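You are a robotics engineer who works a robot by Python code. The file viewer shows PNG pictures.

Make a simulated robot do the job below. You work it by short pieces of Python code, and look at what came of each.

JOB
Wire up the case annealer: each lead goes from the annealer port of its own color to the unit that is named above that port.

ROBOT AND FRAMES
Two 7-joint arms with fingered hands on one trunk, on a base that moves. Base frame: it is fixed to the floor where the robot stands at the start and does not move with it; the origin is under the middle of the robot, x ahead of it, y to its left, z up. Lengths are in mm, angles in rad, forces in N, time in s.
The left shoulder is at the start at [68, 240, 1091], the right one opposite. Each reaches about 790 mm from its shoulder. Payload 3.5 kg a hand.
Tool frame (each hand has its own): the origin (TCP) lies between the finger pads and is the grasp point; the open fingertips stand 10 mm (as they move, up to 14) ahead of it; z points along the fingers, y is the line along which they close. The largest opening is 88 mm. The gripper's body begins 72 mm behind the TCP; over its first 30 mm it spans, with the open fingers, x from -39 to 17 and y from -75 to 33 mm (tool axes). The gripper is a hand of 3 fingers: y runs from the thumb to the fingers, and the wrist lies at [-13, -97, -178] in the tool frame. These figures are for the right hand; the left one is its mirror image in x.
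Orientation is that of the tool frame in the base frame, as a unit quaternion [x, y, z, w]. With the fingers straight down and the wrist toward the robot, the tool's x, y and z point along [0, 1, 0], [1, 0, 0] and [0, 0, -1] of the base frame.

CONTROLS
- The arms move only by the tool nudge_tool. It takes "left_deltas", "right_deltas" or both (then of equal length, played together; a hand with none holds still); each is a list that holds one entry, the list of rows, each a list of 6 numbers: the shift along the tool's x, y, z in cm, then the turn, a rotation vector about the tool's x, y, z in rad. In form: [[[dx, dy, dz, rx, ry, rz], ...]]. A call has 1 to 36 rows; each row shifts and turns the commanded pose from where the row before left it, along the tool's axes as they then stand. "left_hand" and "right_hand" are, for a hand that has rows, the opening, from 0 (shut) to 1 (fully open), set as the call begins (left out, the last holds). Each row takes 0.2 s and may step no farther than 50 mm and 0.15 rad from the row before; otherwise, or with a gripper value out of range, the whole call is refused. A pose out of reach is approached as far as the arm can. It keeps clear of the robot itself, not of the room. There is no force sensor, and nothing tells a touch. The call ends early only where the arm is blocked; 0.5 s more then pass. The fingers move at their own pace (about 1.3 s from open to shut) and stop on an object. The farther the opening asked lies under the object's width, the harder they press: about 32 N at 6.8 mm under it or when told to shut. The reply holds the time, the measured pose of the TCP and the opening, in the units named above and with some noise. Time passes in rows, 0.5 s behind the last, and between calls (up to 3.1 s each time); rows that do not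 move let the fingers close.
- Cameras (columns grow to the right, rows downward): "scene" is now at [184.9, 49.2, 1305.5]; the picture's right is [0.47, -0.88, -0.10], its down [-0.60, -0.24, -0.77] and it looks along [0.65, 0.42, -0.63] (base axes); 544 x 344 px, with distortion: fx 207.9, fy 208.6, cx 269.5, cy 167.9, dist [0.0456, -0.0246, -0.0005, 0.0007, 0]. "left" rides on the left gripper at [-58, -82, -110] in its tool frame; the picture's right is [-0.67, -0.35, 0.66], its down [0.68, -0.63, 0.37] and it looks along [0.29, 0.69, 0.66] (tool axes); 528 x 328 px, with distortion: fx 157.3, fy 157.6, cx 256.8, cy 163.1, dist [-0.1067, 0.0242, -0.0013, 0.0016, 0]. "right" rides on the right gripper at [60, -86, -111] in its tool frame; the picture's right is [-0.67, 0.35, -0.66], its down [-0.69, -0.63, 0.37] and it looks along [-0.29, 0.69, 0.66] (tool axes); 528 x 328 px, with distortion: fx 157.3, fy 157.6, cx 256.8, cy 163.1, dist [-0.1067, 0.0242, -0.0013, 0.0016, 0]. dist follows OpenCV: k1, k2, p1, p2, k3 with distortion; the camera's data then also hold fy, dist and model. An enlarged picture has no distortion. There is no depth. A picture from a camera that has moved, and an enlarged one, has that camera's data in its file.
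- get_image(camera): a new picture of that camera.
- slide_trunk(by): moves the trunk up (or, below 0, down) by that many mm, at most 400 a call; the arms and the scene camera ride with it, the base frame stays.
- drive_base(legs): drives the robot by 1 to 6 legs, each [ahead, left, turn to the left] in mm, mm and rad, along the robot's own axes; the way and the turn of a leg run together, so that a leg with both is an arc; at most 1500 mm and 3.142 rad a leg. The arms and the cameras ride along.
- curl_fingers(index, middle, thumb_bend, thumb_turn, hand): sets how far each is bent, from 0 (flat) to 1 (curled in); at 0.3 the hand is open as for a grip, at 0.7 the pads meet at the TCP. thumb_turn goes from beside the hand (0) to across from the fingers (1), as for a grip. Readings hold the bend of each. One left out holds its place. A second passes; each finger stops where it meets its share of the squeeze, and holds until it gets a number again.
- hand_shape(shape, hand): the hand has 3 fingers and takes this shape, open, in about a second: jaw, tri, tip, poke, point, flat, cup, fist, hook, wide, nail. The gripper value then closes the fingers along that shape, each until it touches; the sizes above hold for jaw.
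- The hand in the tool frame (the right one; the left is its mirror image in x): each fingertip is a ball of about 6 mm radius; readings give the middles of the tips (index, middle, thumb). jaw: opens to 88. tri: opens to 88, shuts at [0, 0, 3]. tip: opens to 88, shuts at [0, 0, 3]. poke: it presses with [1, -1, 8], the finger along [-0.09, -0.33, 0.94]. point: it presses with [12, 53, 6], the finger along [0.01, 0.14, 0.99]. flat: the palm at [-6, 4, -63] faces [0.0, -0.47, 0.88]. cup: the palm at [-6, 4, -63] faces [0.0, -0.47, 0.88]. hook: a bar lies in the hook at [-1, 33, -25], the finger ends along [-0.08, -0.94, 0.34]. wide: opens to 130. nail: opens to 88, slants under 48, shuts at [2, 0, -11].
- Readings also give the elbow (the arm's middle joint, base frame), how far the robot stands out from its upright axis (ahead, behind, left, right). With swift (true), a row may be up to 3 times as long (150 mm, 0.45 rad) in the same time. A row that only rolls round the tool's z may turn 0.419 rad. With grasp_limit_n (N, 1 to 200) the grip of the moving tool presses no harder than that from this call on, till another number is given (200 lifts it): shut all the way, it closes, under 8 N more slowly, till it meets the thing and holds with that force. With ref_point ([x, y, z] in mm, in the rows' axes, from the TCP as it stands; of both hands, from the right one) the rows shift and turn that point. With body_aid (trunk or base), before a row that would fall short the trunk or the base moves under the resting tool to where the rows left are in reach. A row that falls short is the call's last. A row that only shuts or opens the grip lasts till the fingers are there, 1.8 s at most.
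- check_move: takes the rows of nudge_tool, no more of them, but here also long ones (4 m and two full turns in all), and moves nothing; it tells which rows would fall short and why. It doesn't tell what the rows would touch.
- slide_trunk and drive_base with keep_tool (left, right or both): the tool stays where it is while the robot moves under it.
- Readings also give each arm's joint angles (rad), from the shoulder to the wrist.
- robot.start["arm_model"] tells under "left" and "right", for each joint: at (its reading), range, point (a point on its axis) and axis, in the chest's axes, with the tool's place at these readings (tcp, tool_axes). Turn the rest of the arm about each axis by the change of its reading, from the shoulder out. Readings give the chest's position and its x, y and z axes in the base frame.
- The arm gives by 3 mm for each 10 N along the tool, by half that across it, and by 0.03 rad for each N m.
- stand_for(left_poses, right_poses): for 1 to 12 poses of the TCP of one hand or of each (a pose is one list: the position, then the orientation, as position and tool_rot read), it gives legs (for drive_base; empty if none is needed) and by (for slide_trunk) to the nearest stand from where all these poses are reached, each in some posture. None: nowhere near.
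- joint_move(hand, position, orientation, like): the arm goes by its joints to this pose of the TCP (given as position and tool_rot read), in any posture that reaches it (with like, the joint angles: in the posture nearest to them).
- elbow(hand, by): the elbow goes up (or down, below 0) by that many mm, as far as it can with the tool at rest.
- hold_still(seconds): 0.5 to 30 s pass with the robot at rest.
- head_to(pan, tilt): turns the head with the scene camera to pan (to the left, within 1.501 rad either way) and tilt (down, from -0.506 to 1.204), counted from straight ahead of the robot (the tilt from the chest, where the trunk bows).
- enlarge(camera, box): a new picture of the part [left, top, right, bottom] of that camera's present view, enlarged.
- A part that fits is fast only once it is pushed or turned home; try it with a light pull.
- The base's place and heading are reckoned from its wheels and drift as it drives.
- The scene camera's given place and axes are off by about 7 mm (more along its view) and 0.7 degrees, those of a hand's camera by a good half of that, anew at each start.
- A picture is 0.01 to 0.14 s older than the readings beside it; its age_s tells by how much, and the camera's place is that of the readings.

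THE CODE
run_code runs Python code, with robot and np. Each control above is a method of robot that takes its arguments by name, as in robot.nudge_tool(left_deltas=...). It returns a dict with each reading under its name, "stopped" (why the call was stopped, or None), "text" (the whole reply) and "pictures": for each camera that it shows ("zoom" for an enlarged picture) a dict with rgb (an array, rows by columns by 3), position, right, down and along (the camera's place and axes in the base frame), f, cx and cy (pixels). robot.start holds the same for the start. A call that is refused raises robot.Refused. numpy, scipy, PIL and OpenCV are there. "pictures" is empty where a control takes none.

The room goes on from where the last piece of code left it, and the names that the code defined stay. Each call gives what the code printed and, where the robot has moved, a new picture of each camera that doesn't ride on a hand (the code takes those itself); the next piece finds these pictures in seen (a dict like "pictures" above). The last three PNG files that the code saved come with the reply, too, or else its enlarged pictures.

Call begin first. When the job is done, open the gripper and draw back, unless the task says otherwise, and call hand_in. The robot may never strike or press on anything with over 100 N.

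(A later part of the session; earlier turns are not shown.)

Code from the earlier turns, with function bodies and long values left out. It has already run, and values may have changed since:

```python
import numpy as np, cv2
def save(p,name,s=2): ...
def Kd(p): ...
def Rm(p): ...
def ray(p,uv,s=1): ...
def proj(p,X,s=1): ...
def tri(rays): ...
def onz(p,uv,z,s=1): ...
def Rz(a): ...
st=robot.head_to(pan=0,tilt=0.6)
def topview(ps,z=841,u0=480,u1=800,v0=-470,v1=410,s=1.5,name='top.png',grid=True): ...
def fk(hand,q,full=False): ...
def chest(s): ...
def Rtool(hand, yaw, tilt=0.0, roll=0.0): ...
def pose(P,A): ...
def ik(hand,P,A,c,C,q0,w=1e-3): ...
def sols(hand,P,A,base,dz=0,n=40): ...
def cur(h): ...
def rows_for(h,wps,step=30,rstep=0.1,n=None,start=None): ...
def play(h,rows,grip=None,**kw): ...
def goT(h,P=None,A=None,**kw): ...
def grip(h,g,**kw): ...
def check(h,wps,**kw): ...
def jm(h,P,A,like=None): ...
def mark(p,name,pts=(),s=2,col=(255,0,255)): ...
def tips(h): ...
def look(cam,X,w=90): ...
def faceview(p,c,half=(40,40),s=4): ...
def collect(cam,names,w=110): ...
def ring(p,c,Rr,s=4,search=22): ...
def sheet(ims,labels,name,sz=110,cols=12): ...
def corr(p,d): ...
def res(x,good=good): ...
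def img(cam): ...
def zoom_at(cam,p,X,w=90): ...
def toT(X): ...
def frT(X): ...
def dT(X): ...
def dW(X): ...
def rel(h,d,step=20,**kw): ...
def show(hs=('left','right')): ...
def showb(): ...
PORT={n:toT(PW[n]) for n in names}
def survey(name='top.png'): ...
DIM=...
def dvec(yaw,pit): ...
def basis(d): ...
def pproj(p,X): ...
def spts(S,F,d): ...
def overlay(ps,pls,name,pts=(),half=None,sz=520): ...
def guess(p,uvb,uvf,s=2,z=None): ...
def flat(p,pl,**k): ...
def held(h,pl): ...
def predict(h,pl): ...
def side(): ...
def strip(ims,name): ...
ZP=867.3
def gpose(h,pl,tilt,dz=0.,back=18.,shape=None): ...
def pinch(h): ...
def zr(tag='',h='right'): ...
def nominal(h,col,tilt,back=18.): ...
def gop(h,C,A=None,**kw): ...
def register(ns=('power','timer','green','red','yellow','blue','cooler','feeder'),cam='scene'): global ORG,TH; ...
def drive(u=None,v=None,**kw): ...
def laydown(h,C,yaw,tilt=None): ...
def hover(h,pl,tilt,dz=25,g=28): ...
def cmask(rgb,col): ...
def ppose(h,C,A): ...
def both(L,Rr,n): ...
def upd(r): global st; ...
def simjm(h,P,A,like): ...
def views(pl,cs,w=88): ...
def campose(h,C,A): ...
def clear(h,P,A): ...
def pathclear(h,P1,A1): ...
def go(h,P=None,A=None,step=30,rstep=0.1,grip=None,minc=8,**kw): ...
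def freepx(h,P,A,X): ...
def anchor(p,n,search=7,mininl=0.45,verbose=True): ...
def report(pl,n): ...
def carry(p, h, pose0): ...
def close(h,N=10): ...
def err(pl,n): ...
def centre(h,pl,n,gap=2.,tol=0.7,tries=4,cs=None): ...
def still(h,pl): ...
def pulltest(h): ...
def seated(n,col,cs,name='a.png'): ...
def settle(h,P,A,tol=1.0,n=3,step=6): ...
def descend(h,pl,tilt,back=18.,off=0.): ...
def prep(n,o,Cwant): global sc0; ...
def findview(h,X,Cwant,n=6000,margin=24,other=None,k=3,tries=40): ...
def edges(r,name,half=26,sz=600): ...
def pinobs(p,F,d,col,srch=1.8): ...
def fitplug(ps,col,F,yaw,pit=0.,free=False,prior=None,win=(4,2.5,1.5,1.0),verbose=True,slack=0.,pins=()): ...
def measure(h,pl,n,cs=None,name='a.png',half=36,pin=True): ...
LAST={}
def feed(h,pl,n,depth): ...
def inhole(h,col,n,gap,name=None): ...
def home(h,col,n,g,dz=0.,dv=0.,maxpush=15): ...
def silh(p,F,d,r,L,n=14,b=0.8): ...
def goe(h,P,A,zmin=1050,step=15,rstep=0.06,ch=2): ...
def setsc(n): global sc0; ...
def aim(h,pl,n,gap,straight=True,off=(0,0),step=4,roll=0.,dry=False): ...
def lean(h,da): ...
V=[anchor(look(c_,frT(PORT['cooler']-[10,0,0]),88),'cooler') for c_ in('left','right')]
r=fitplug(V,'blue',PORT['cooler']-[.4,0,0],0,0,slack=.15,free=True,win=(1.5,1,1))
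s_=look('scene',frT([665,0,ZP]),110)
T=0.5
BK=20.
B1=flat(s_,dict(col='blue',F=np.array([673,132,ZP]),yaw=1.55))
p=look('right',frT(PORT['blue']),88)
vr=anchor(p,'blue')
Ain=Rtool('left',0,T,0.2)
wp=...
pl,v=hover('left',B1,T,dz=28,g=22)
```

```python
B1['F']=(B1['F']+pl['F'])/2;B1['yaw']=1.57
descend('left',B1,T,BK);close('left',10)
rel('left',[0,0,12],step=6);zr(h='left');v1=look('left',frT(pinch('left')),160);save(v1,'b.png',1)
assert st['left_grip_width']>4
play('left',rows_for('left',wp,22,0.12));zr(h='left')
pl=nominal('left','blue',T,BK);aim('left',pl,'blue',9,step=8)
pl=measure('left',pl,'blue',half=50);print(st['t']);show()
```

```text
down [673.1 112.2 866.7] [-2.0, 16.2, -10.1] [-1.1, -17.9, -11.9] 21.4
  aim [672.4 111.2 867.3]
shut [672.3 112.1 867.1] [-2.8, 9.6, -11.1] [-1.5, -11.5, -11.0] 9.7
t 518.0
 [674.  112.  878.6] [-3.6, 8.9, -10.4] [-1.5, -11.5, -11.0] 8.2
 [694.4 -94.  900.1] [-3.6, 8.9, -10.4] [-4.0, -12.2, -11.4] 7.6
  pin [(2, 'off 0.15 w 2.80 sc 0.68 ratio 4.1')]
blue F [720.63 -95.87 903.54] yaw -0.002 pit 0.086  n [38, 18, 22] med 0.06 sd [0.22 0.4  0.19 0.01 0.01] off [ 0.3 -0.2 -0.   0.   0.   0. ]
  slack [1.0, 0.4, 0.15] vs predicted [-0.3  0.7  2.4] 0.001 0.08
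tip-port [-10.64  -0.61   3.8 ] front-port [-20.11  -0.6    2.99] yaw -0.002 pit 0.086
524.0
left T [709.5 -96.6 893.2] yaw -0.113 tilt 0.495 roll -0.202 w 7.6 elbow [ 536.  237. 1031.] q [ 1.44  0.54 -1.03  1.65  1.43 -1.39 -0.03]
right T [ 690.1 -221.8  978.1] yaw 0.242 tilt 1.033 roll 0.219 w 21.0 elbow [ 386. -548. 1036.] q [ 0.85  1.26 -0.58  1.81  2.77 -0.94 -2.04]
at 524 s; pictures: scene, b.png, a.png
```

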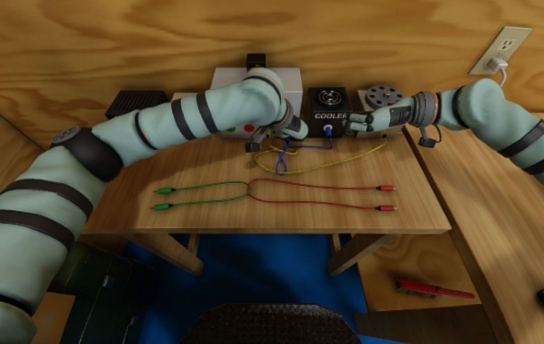

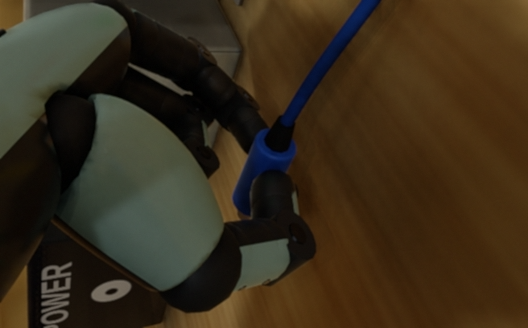

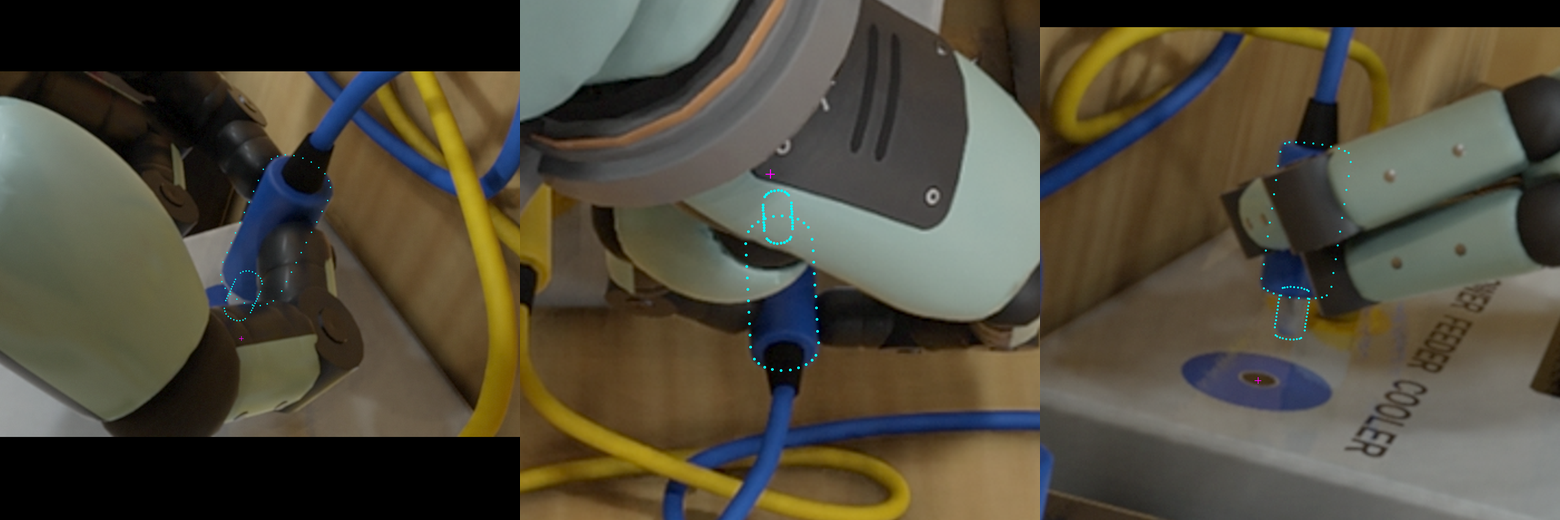

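```python
print(aim('left',pl,'blue',-9.5,dry=True))
NOFRONT=False
aim('left',pl,'blue',5);pl=measure('left',pl,'blue',name=None)
NOFRONT=True
pl=feed('left',pl,'blue',5.)
```

```text
(15.6, 'palm1', 'annealer')
  pin [(2, 'off -0.20 w 2.65 sc 0.45 ratio 3.5')]
blue F [727.52 -96.   900.5 ] yaw -0.018 pit -0.006  n [30, 24, 22] med 0.05 sd [0.22 0.39 0.19 0.01 0.01] off [-1.8  0.1 -0.2  0.2 -0.  -0. ]
  slack [1.0, 0.4, 0.15] vs predicted [-0.4 -0.6 -1.6] -0.011 -0.007
tip-port [-3.73 -0.91 -0.11] front-port [-13.22  -0.73  -0.06] yaw -0.018 pit -0.006
  pin [(2, 'off -0.20 w 2.80 sc 0.53 ratio 2.4')]
blue F [728.46 -94.53 901.03] yaw -0.010 pit -0.002  n [30, 24, 10] med 0.06 sd [0.28 0.39 0.19 0.01 0.01] off [-0.2  0.8  0.1  0.2  0.   0. ]
  slack [1.0, 0.4, 0.15] vs predicted [-0.3  0.5 -0.1] -0.008 0.003
tip-port [-2.78  0.65  0.46] front-port [-12.28   0.74   0.48] yaw -0.010 pit -0.002
  pin [(2, 'off -0.15 w 2.65 sc 0.56 ratio 3.7')]
blue F [728.66 -95.23 900.29] yaw -0.005 pit -0.001  n [30, 24, 9] med 0.05 sd [0.28 0.39 0.19 0.01 0.01] off [-0.9  0.7 -0.   0.2  0.  -0. ]
  slack [1.0, 0.4, 0.15] vs predicted [1.3 0.3 0.9] 0.004 0.001
tip-port [-2.58 -0.   -0.28] front-port [-12.08   0.05  -0.27] yaw -0.005 pit -0.001
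fed [715.  -98.  902.9] [-2.8, 7.1, -11.2] [-4.0, -12.2, -11.4] 8.0
blue F [733.5  -95.34 900.8 ] yaw 0.009 pit -0.041  n [27, 27, 10] med 0.05 sd [0.28 0.41 0.52 0.01 0.02] off [-0.7  1.3  0.1  0.2  0.  -0. ]
  slack [1.0, 0.4, 0.15] vs predicted [-0.5  0.3 -1.3] 0.014 -0.039
tip-port [ 2.25  0.02 -0.15] front-port [-7.24 -0.06  0.24] yaw 0.009 pit -0.041
t 527.1
at 527 s; pictures: scene, a.png, b.png
```

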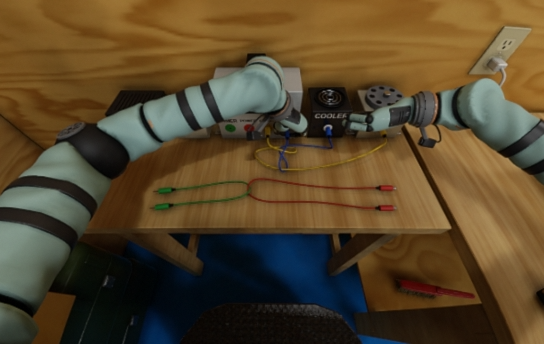

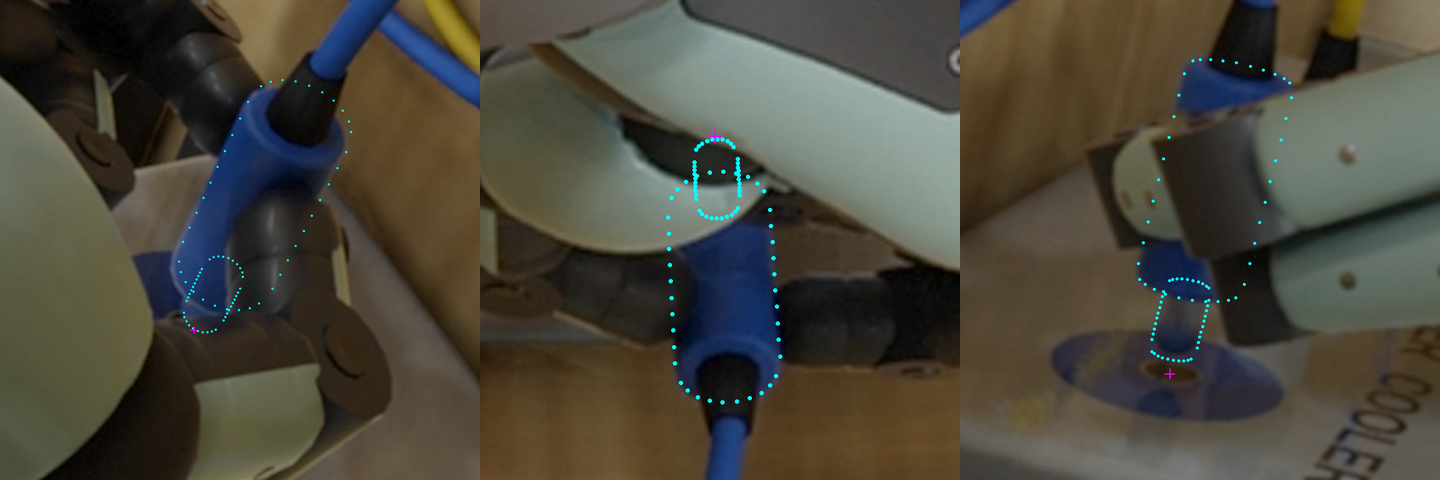

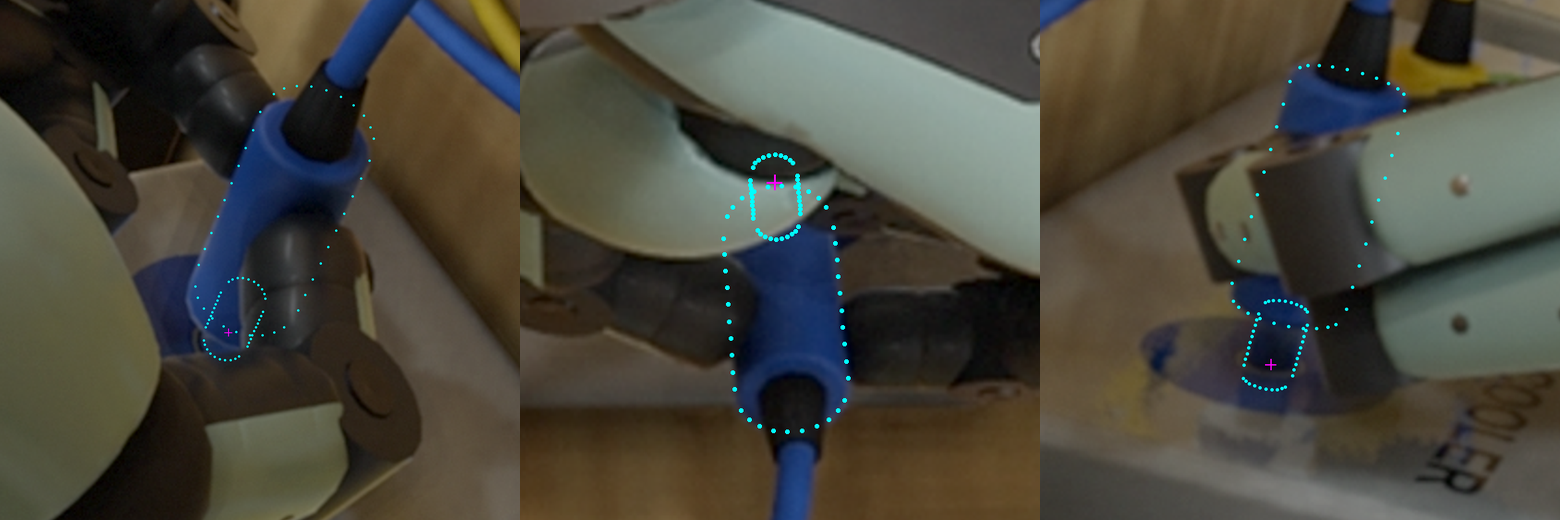

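```python
rel('left',[3,0,0],step=1.5,minc=2);g=inhole('left','blue','blue',5.5,'a.png')
if g<6.6:
    grip('left',0.,grasp_limit_n=30);upd(robot.hold_still(seconds=0.5))
    for d in (4,3,2):
        rel('left',[d,0,0],step=1.7,minc=2);g=inhole('left','blue','blue',g*0.6,'b.png')
        if g<0.9:break
print(clear('left',*cur('left')))
```

```text
gap 6.61 yaw 0.045 pit -0.019 pinch [-24.4  -3.6   0.5] w 7.9
(21.9, 'palm1', 'annealer')
at 528 s; pictures: scene, a.png
```

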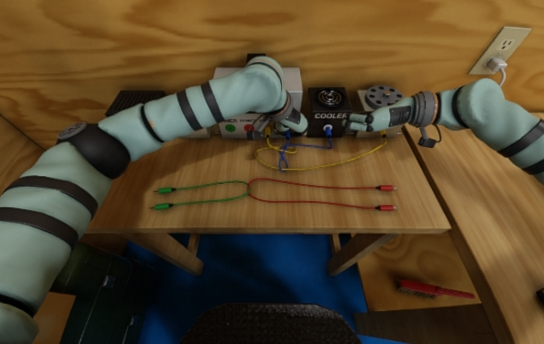

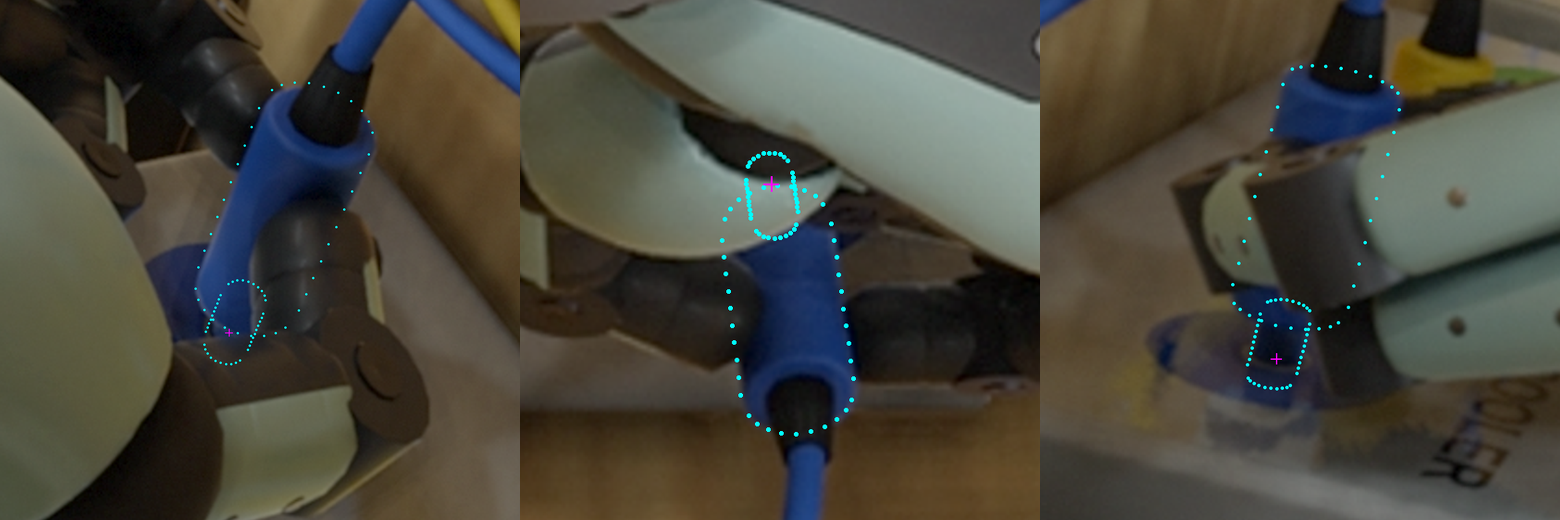

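```python
rel('left',[1,1,0],step=1.5,minc=2);g=inhole('left','blue','blue',6)
grip('left',0.,grasp_limit_n=30);upd(robot.hold_still(seconds=0.5))
for d in (3,3,2,2):
    rel('left',[d,0,0],step=1.7,minc=2);g=inhole('left','blue','blue',g*0.6,'b.png')
    if g<0.9:break
print(clear('left',*cur('left')))
```

```text
gap 5.70 yaw 0.039 pit -0.005 pinch [-21.2  -3.6   1.6] w 7.9
  gap 4.81 yaw 0.111 pit -0.014 pinch [-21.3  -3.4   1.8] w 5.9
  gap 4.12 yaw 0.093 pit -0.013 pinch [-18.2  -2.5   2.4] w 5.5
  gap 1.35 yaw 0.077 pit 0.016 pinch [-15.7  -2.9   0.7] w 5.5
  gap 0.54 yaw 0.078 pit 0.003 pinch [-14.8  -1.6   1.3] w 5.0
(12.1, 'palm1', 'annealer')
at 532 s; pictures: scene, b.png
```

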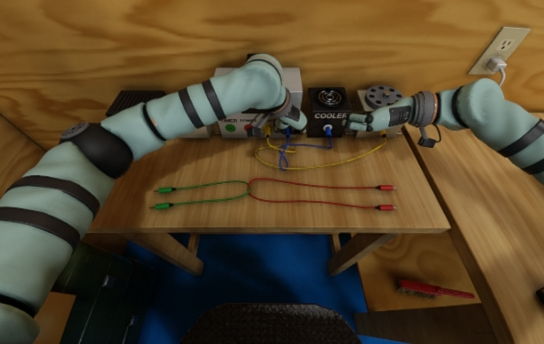

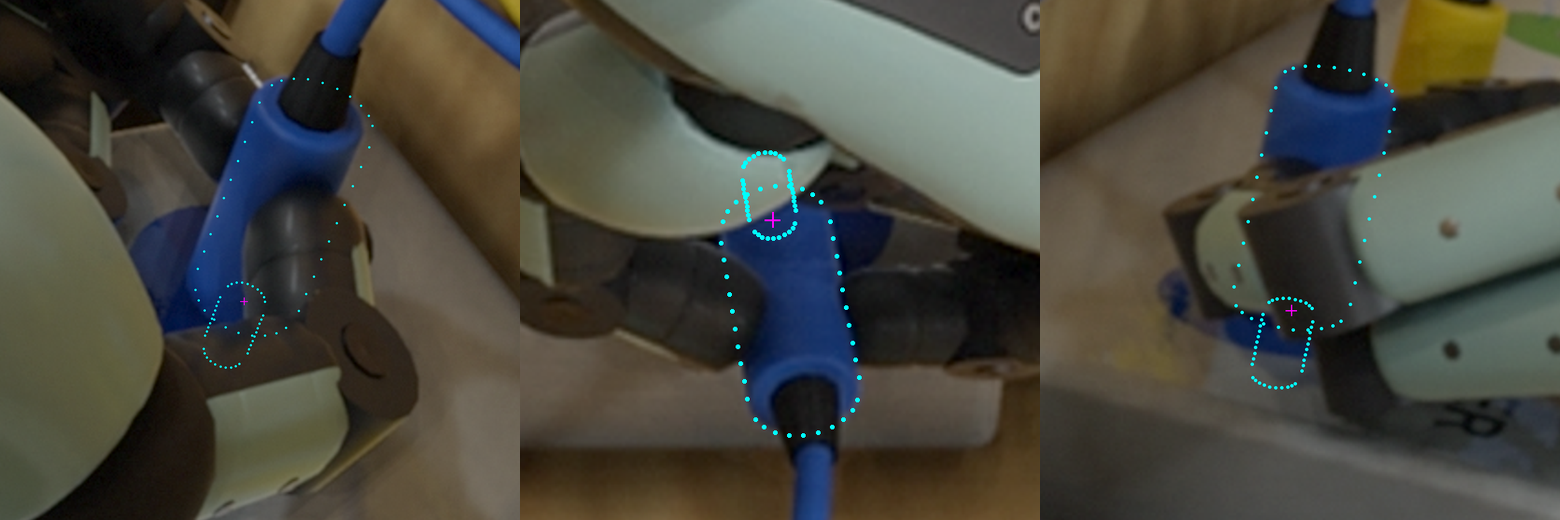

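```python
rel('left',[-2,1,0],step=2)
pulltest('left')
rel('left',[-10,0,40],step=8);rel('left',[-45,50,40],step=15)
seated('blue','blue',('scene','left','right'));show()
```

```text
light [730.2 -96.2 902.5] [-2.3, 9.9, -9.8] [-2.1, -11.6, -12.4] 9.8
pulled [726.6 -95.6 903. ] [-2.3, 9.9, -9.8] [-2.1, -11.6, -12.4] 9.1
open [724.8 -96.3 901.8] [-1.9, 15.1, -11.0] [-2.2, -16.7, -11.4] 21.0
blue F [740.6  -95.18 900.7 ] yaw -0.044 pit -0.006  n [28, 32, 42] med 0.05 sd [0.23 0.21 0.17 0.01 0.01] off [ 0.  0. -0.  0.  0. -0.]
blue [0.15, 0.15, 0.15] gap 0.14
left T [674.5 -42.7 973.3] yaw -0.096 tilt 0.413 roll -0.201 w 21.2 elbow [ 532.  285. 1084.] q [ 1.53  0.75 -0.95  1.85  1.76 -1.56  0.09]
right T [ 689.2 -220.1  977.3] yaw 0.244 tilt 1.032 roll 0.218 w 21.0 elbow [ 386. -550. 1031.] q [ 0.85  1.26 -0.58  1.81  2.77 -0.94 -2.04]
at 541 s; pictures: scene, a.png
```

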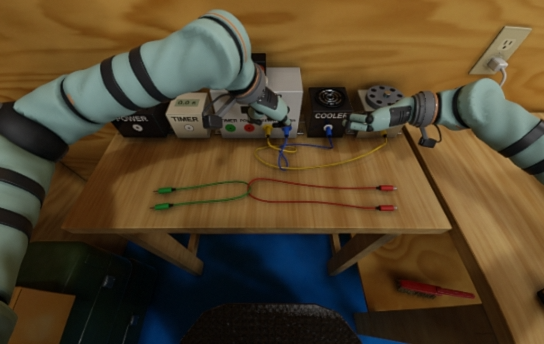

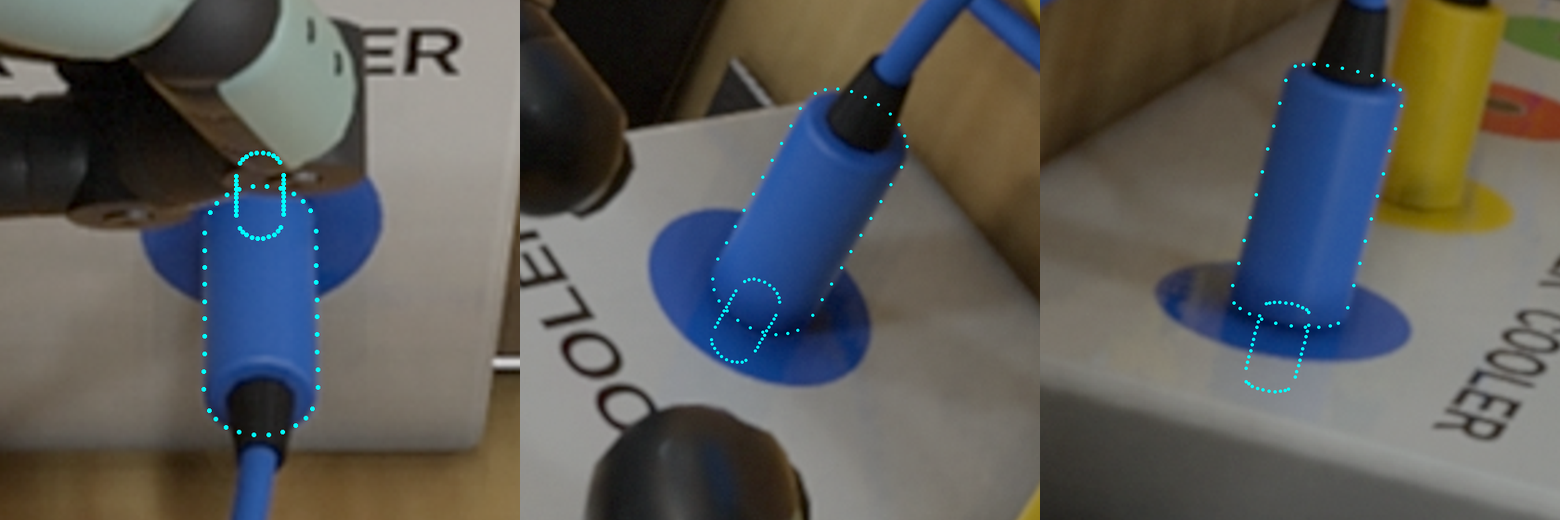

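```python
goT('left',[610,220,1030],Rtool('left',0.5,0.45));show('left')
survey('a.png');s_=look('scene',frT([550,190,ZP]),90);NOFRONT=False
G1=flat(s_,dict(col='green',F=np.array([569.5,205.7,ZP]),yaw=1.7));G2=flat(s_,dict(col='green',F=np.array([528,201,ZP]),yaw=1.72))
print(goe('right',cur('right')[0]+dW([-5,145,5]),cur('right')[1],zmin=1020));show('right');print(clear('right',*cur('right')))
p=look('right',frT(PORT['green']),88);vr=anchor(p,'green');LAST['right']=vr['position']-p['position'];save(vr,'b.png',1);setsc('green')
T=0.48
upd(robot.elbow(hand='left',by=1090-st['left_elbow'][2]));show('left')
Ain=Rtool('left',0,T,0.0)
wp=[ppose('left',[590,170,905],Rtool('left',1.3,T)),ppose('left',[640,110,915],Rtool('left',0.5,T)),ppose('left',[675,60,908],Ain),ppose('left',[690,55,902],Ain)]
check('left',[gpose('left',G1,T,50,BK),gpose('left',G1,T,0,BK)]+wp,step=60,rstep=0.2)
```

```text
left T [ 607.3  215.7 1030.8] yaw 0.511 tilt 0.455 roll -0.002 w 21.3 elbow [ 296.  471. 1187.] q [ 1.01  1.84 -0.52  2.33  1.91 -1.01  0.05]
green F [569.28 205.6  867.3 ] yaw 1.703 pit 0.000  n [66] med 0.04 sd [0.12 0.13 0.01 0.01 0.01] 
green F [528.42 200.25 867.3 ] yaw 1.744 pit 0.000  n [66] med 0.04 sd [0.12 0.13 0.01 0.01 0.01] 
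  elbow 1013 -> 1051
True
right T [683.9 -76.6 981.6] yaw 0.245 tilt 1.031 roll 0.217 w 21.0 elbow [ 455. -490. 1034.] q [ 1.16  1.04 -0.89  1.92  2.28 -0.55 -1.74]
(60.3, 'thenar', 'annealer')
 anchor right green [ 0.  -1.3 -0.8] r 13.9 inl 1.00
 anchor scene green [ 0.  -0.1  0.2] r 14.0 inl 1.00
left T [ 604.2  217.4 1029.5] yaw 0.509 tilt 0.452 roll 0.003 w 21.3 elbow [ 333.  477. 1087.] q [ 0.66  1.47  0.01  2.3   1.92 -1.48  0.2 ]
every row is in reach
left fingertips at the last pose, as now bent (base frame): [[624.0, 305.0, 901.0], [612.0, 321.0, 931.0], [611.0, 336.0, 902.0]]
at 551 s; pictures: scene, a.png, b.png
```

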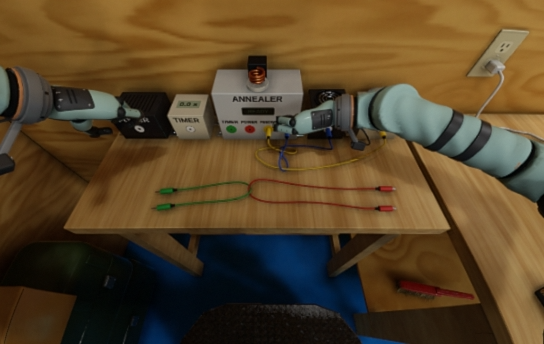

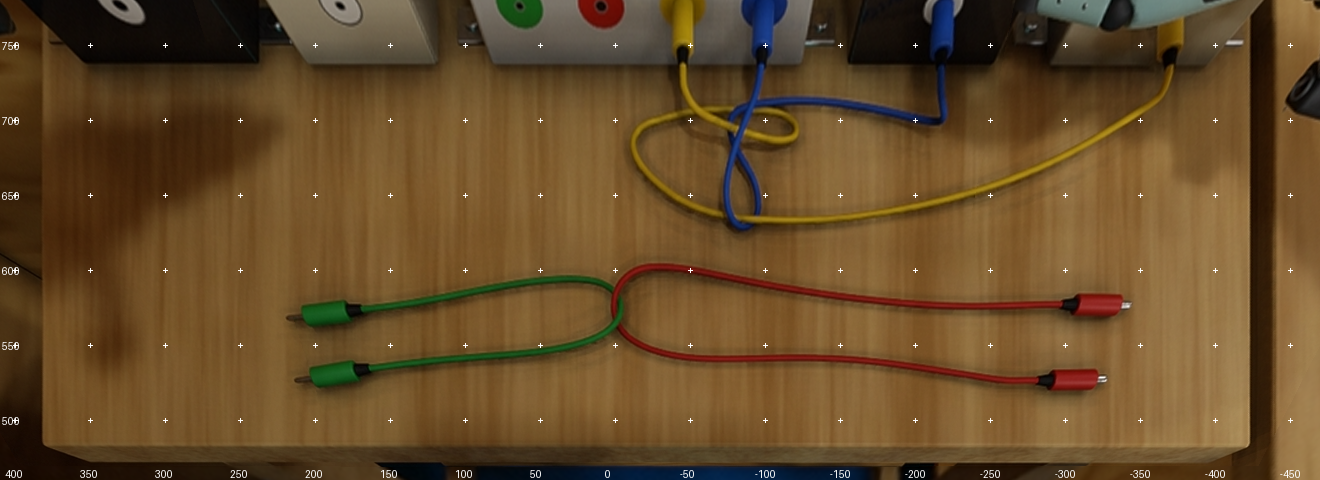

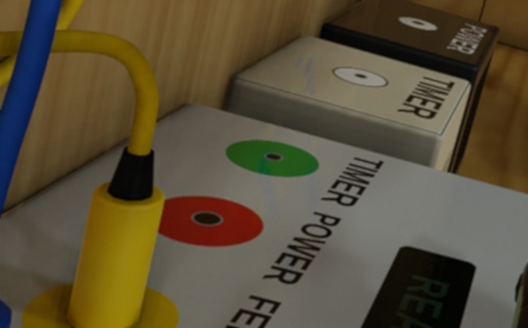

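```python
A=Rtool('left',0.14,0.1)
check('left',[ppose('left',[551,186,920],A),ppose('left',[551,186,ZP+2],A),ppose('left',[590,190,ZP+2],A)])
print(goe('left',*ppose('left',[551,186,925],A),zmin=1020,step=25,rstep=0.1));grip('left',2/88)
settle('left',*ppose('left',[551,186,890],A));zr(h='left');show('left')
save(look('left',frT([551,186,ZP]),150),'a.png');mark(look('scene',frT([551,186,ZP]),90),'b.png',frT([[551,186,ZP]]))
```

```text
every row is in reach
left fingertips at the last pose, as now bent (base frame): [[482.0, 391.0, 868.0], [478.0, 412.0, 898.0], [464.0, 421.0, 869.0]]
  elbow 1018 -> 1059
True
 [550.9 185.8 889.4] [-3.0, 6.9, -9.7] [-2.5, -7.6, -12.2] 3.2
left T [554.  185.8 878.4] yaw 0.145 tilt 0.099 roll -0.004 w 3.2 elbow [ 318.  474. 1039.] q [ 0.5   1.39 -0.3   2.22  2.08 -1.27 -0.33]
at 560 s; pictures: scene, a.png, b.png
```

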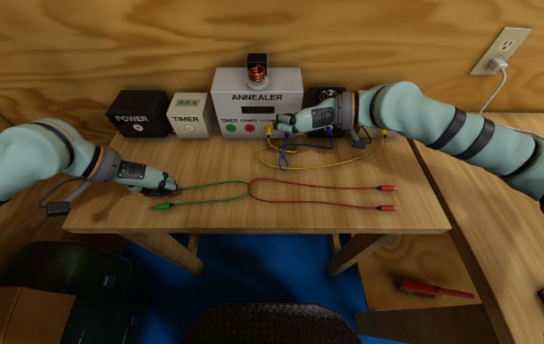

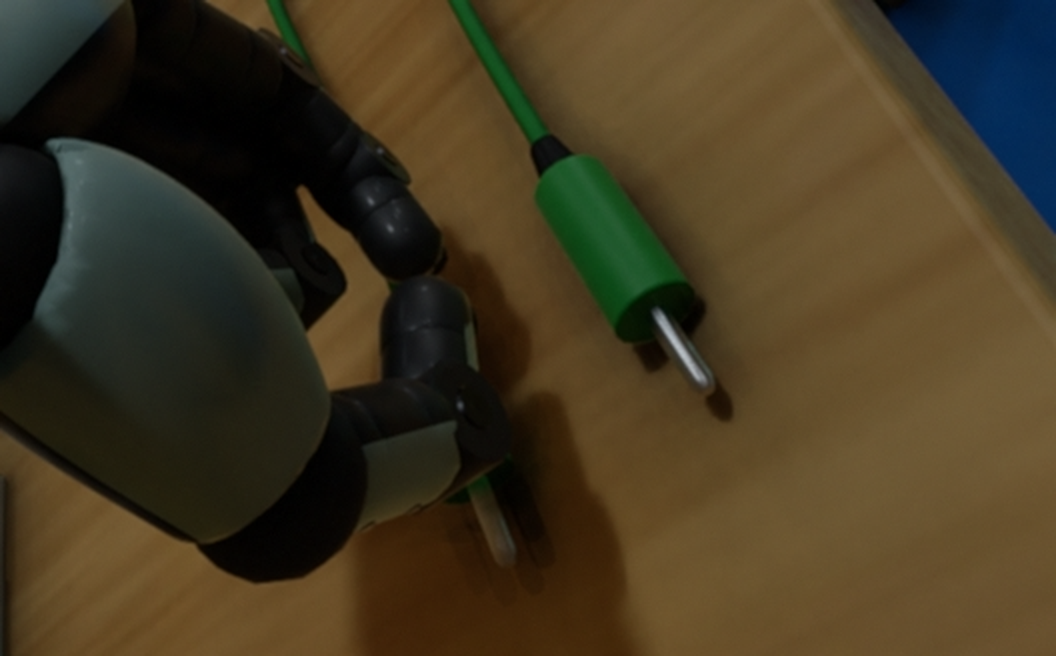

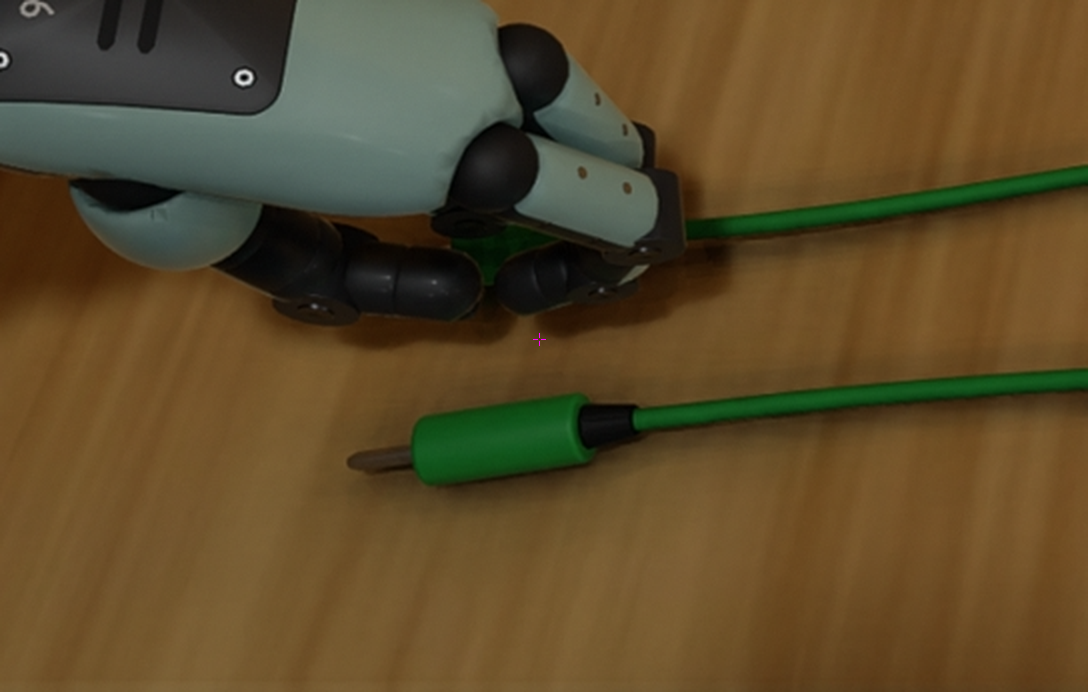

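```python
gop('left',[551,188,ZP+2.5],step=5);zr(h='left')
gop('left',[594,190,ZP+2.5],step=5);zr(h='left')
gop('left',[588,190,ZP+3],step=5);gop('left',[585,195,930],step=12)
goT('left',[600,260,1010],Rtool('left',0.5,0.4),grip=22/88);show('left')
s_=look('scene',frT([570,190,ZP]),90);topview([s_],z=ZP,u0=500,u1=660,v0=100,v1=290,s=4,name='a.png')
```

```text
[550.4 187.7 871.6] [-3.0, 6.9, -9.7] [-2.5, -7.6, -12.2] 3.2
 [593.4 189.9 868.6] [-3.0, 6.9, -9.7] [-2.5, -7.6, -12.2] 3.2
left T [ 598.3  260.2 1011.3] yaw 0.500 tilt 0.404 roll 0.005 w 21.3 elbow [ 269.  484. 1128.] q [ 0.15  1.68  0.34  2.22  2.02 -1.16 -0.13]
at 568 s; pictures: scene, a.png
```

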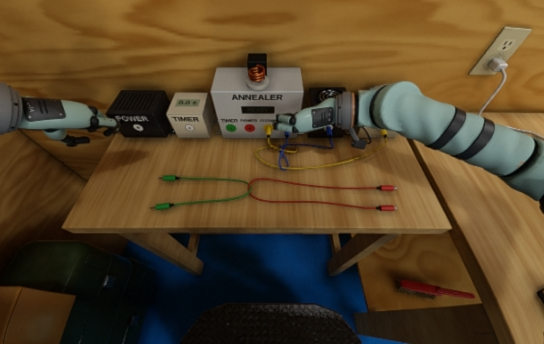

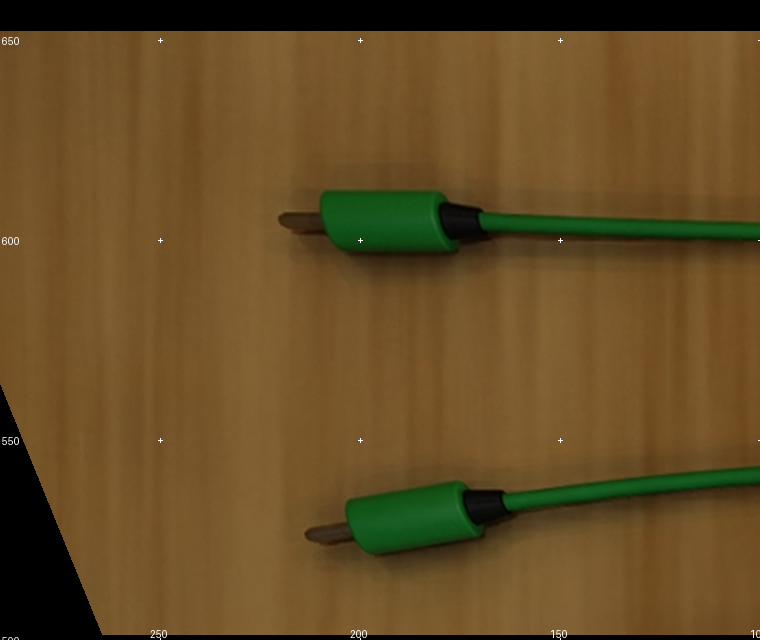

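```python
G1=flat(s_,dict(col='green',F=np.array([605,206,ZP]),yaw=1.57))
goT('left',[600,170,1030],Rtool('left',0.6,T));show('left')
q1=simjm('left',[610,160,1020],Rtool('left',0.8,T),[1.4,1.3,-0.9,2.4,1.6,-1.6,0.9])
```

```text
green F [604.87 206.66 867.3 ] yaw 1.572 pit 0.001  n [66] med 0.07 sd [0.12 0.14 0.01 0.01 0.01] 
left T [ 601.6  167.2 1029.5] yaw 0.601 tilt 0.480 roll -0.006 w 21.3 elbow [ 292.  386. 1308.] q [ 0.03  2.38  0.36  2.35  1.69 -0.55  0.38]
q1 [ 1.382  1.492 -0.802  2.441  1.629 -1.554  0.908] 1.0339508710508916e-06
[ 599.  167. 1034.] [ 294.  388. 1309.] [ 486.  205. 1198.]
[ 602.  213. 1047.] [ 269.  421. 1280.] [ 478.  238. 1206.]
[ 601.  237. 1047.] [ 263.  448. 1243.] [ 474.  257. 1204.]
[ 601.  241. 1037.] [ 276.  466. 1205.] [ 477.  261. 1196.]
[ 604.  225. 1027.] [ 305.  472. 1174.] [ 483.  247. 1188.]
[ 608.  195. 1020.] [ 347.  465. 1154.] [ 490.  218. 1184.]
[ 610.  160. 1020.] [ 393.  445. 1151.] [ 491.  177. 1184.]
at 569 s; pictures: scene
```

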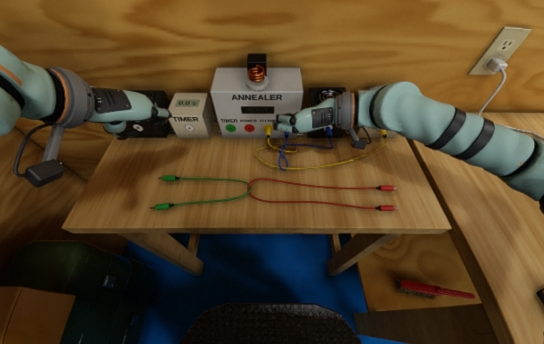

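```python
jm('left',[610,160,1020],Rtool('left',0.8,T),q1);show('left')
wp=[ppose('left',[615,170,905],Rtool('left',1.2,T)),ppose('left',[645,110,915],Rtool('left',0.5,T)),ppose('left',[675,60,908],Ain),ppose('left',[690,55,902],Ain)]
check('left',[gpose('left',G1,T,50,BK),gpose('left',G1,T,0,BK)]+wp,step=60,rstep=0.2)
print(goe('left',*gpose('left',G1,T,55,BK),zmin=1020,step=25,rstep=0.1))
pl,v=hover('left',G1,T,dz=28,g=24)
overlay([v],[pl],'a.png',half=45,pts=tips('left'));zr(h='left');show('right')
```

```text
left T [ 609.6  160.5 1021.6] yaw 0.799 tilt 0.476 roll 0.004 w 21.3 elbow [ 391.  447. 1155.] q [ 1.43  1.51 -0.81  2.45  1.66 -1.55  0.91]
every row is in reach
left fingertips at the last pose, as now bent (base frame): [[622.0, 304.0, 898.0], [609.0, 321.0, 929.0], [607.0, 336.0, 900.0]]
True
green F [602.99 204.82 867.3 ] yaw 1.571 pit 0.003  n [66] med 0.14 sd [0.17 0.22 0.01 0.01 0.01] 
left T [603.5 192.  887.1] yaw 1.566 tilt 0.473 roll -0.004 w 23.1 elbow [ 457.  400. 1102.] q [ 1.43  1.22 -1.31  2.41  1.55 -2.25  2.13]
 [603.  185.1 896.3] [-2.5, 18.5, -10.7] [-1.7, -17.9, -11.2] 23.1
right T [683.8 -77.4 982.8] yaw 0.242 tilt 1.033 roll 0.219 w 21.0 elbow [ 462. -494. 1036.] q [ 1.18  1.06 -0.9   1.93  2.28 -0.54 -1.72]
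at 576 s; pictures: scene, a.png
```

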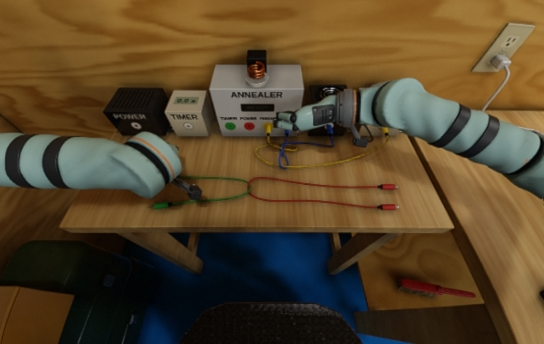

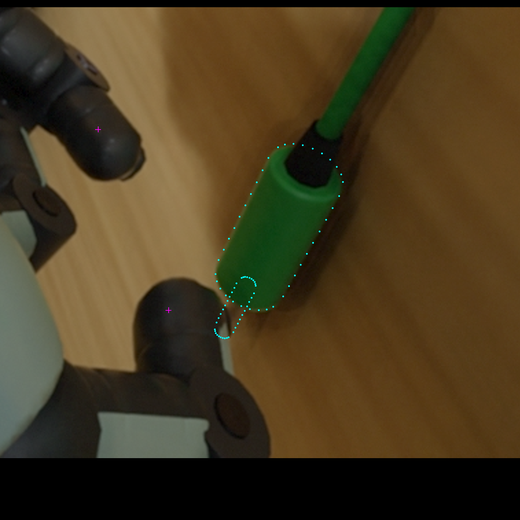

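```python
setsc('green');p=look('right',frT(PORT['green']),88);vr=anchor(p,'green');LAST['right']=vr['position']-p['position']
G1['F']=(G1['F']+2*pl['F'])/3
descend('left',G1,T,BK);close('left',10)
rel('left',[0,0,12],step=6);zr(h='left');v1=look('left',frT(pinch('left')),160);save(v1,'b.png',1)
assert st['left_grip_width']>4
play('left',rows_for('left',wp,22,0.12));zr(h='left')
pl=nominal('left','green',T,BK);aim('left',pl,'green',9,step=8)
pl=measure('left',pl,'green',half=50);print(st['t']);show()
```

```text
anchor scene green [ 0.  -0.1  0.2] r 14.0 inl 1.00
 anchor right green [ 0.  -1.  -0.2] r 13.9 inl 0.99
down [603.3 185.4 867.4] [-2.5, 18.5, -10.7] [-1.7, -17.9, -11.2] 23.2
  aim [603.6 185.4 867.3]
shut [603.1 185.3 866.9] [-2.7, 9.1, -10.7] [-1.4, -12.9, -11.8] 10.3
t 580.3
 [602.3 184.7 878.1] [-2.7, 9.1, -10.7] [-1.4, -12.9, -11.8] 9.0
 [690.5  53.4 903.7] [-4.1, 8.2, -10.2] [-2.5, -11.9, -11.8] 7.1
  pin [(2, 'off 0.20 w 1.80 sc 0.77 ratio 5.4')]
green F [720.89  57.26 899.05] yaw -0.011 pit 0.062  n [33, 8, 38] med 0.06 sd [0.24 0.53 0.22 0.01 0.01] off [-0.3  0.9  0.1  0.   0.  -0. ]
  slack [1.0, 0.4, 0.15] vs predicted [3.2 0.3 1.5] -0.008 0.065
tip-port [-6.32  2.51 -0.55] front-port [-20.29   2.67  -1.42] yaw -0.011 pit 0.062
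585.6
left T [705.7  55.1 889.4] yaw -0.003 tilt 0.477 roll 0.001 w 7.4 elbow [ 468.  390. 1077.] q [ 1.36  1.13 -1.14  1.91  1.65 -0.84 -0.41]
right T [683.9 -77.5 982.7] yaw 0.242 tilt 1.033 roll 0.219 w 21.0 elbow [ 462. -494. 1036.] q [ 1.18  1.06 -0.9   1.93  2.28 -0.54 -1.72]
at 586 s; pictures: scene, b.png, a.png
```

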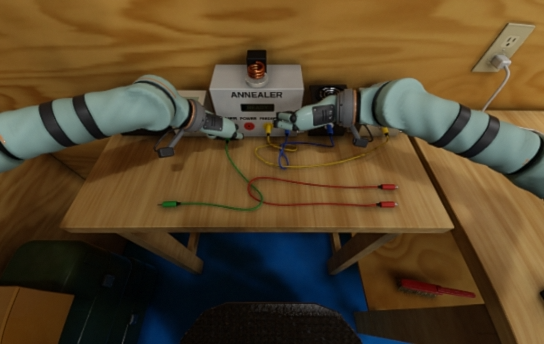

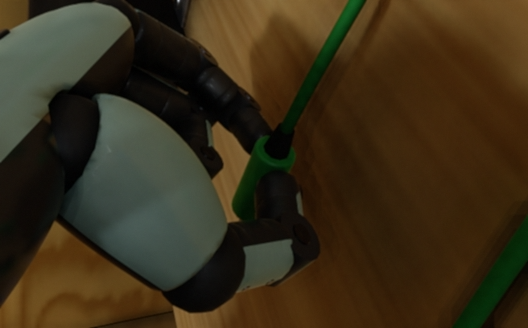

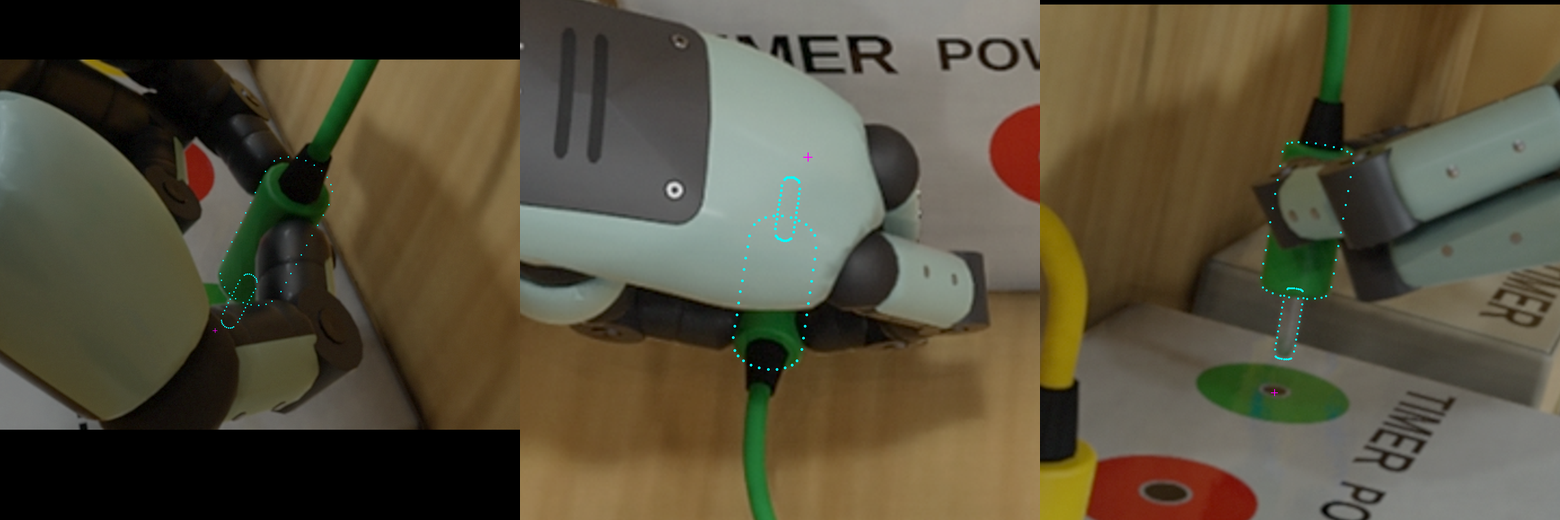

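```python
pl=feed('left',pl,'green',8.5)
```

```text
pin [(2, 'off 0.00 w 1.80 sc 0.29 ratio 2.8')]
green F [724.15  51.62 900.94] yaw -0.016 pit -0.003  n [35, 13, 39] med 0.06 sd [0.24 0.48 0.21 0.01 0.01] off [-1.1  0.4 -0.1 -0.1 -0.  -0. ]
  slack [1.0, 0.4, 0.15] vs predicted [-0.6 -1.1 -1.3] -0.017 -0.004
tip-port [-3.03 -3.2   0.41] front-port [-17.03  -2.97   0.46] yaw -0.016 pit -0.003
  pin [(2, 'off 0.10 w 1.80 sc 0.45 ratio 4.3')]
green F [725.5   55.85 900.47] yaw -0.016 pit -0.001  n [32, 9, 39] med 0.06 sd [0.25 0.53 0.22 0.01 0.01] off [-0.5  0.3 -0.1  0.1  0.   0. ]
  slack [1.0, 0.4, 0.15] vs predicted [ 1.2  1.1 -0.6] 0.0 0.002
tip-port [-1.68  1.04 -0.02] front-port [-15.68   1.26  -0.01] yaw -0.016 pit -0.001
  pin [(2, 'off 0.05 w 1.80 sc 0.33 ratio 3.0')]
green F [724.77  53.92 900.85] yaw -0.019 pit -0.001  n [32, 10, 40] med 0.06 sd [0.25 0.53 0.21 0.01 0.01] off [0.1 0.8 0.1 0.1 0.  0. ]
  slack [1.0, 0.4, 0.15] vs predicted [-1.2 -1.1  1.4] -0.003 0.0
tip-port [-2.41 -0.93  0.36] front-port [-16.41  -0.67   0.37] yaw -0.019 pit -0.001
  pin [(2, 'off 0.05 w 1.80 sc 0.46 ratio 3.9')]
green F [723.71  54.78 900.29] yaw -0.017 pit -0.005  n [34, 11, 39] med 0.06 sd [0.24 0.51 0.21 0.01 0.01] off [-1.3  0.3 -0.1  0.  -0.  -0. ]
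  slack [1.0, 0.4, 0.15] vs predicted [ 0.3 -0.8  0.2] 0.002 -0.004
tip-port [-3.47 -0.05 -0.26] front-port [-17.47   0.19  -0.19] yaw -0.017 pit -0.005
fed [712.9  53.3 902.7] [-2.8, 8.5, -10.2] [-3.2, -11.5, -11.8] 7.6
green F [737.29  55.19 901.35] yaw 0.043 pit 0.025  n [34, 10, 20] med 0.09 sd [0.34 0.56 0.25 0.02 0.02] off [ 1.1 -2.3 -0.4 -0.  -0.   0.1]
  slack [1.0, 0.4, 0.15] vs predicted [ 2.5  1.8 -0.3] 0.062 0.03
tip-port [10.09  1.2   1.22] front-port [-3.89  0.6   0.87] yaw 0.043 pit 0.025
t 594.5
at 594 s; pictures: scene, a.png, b.png
```

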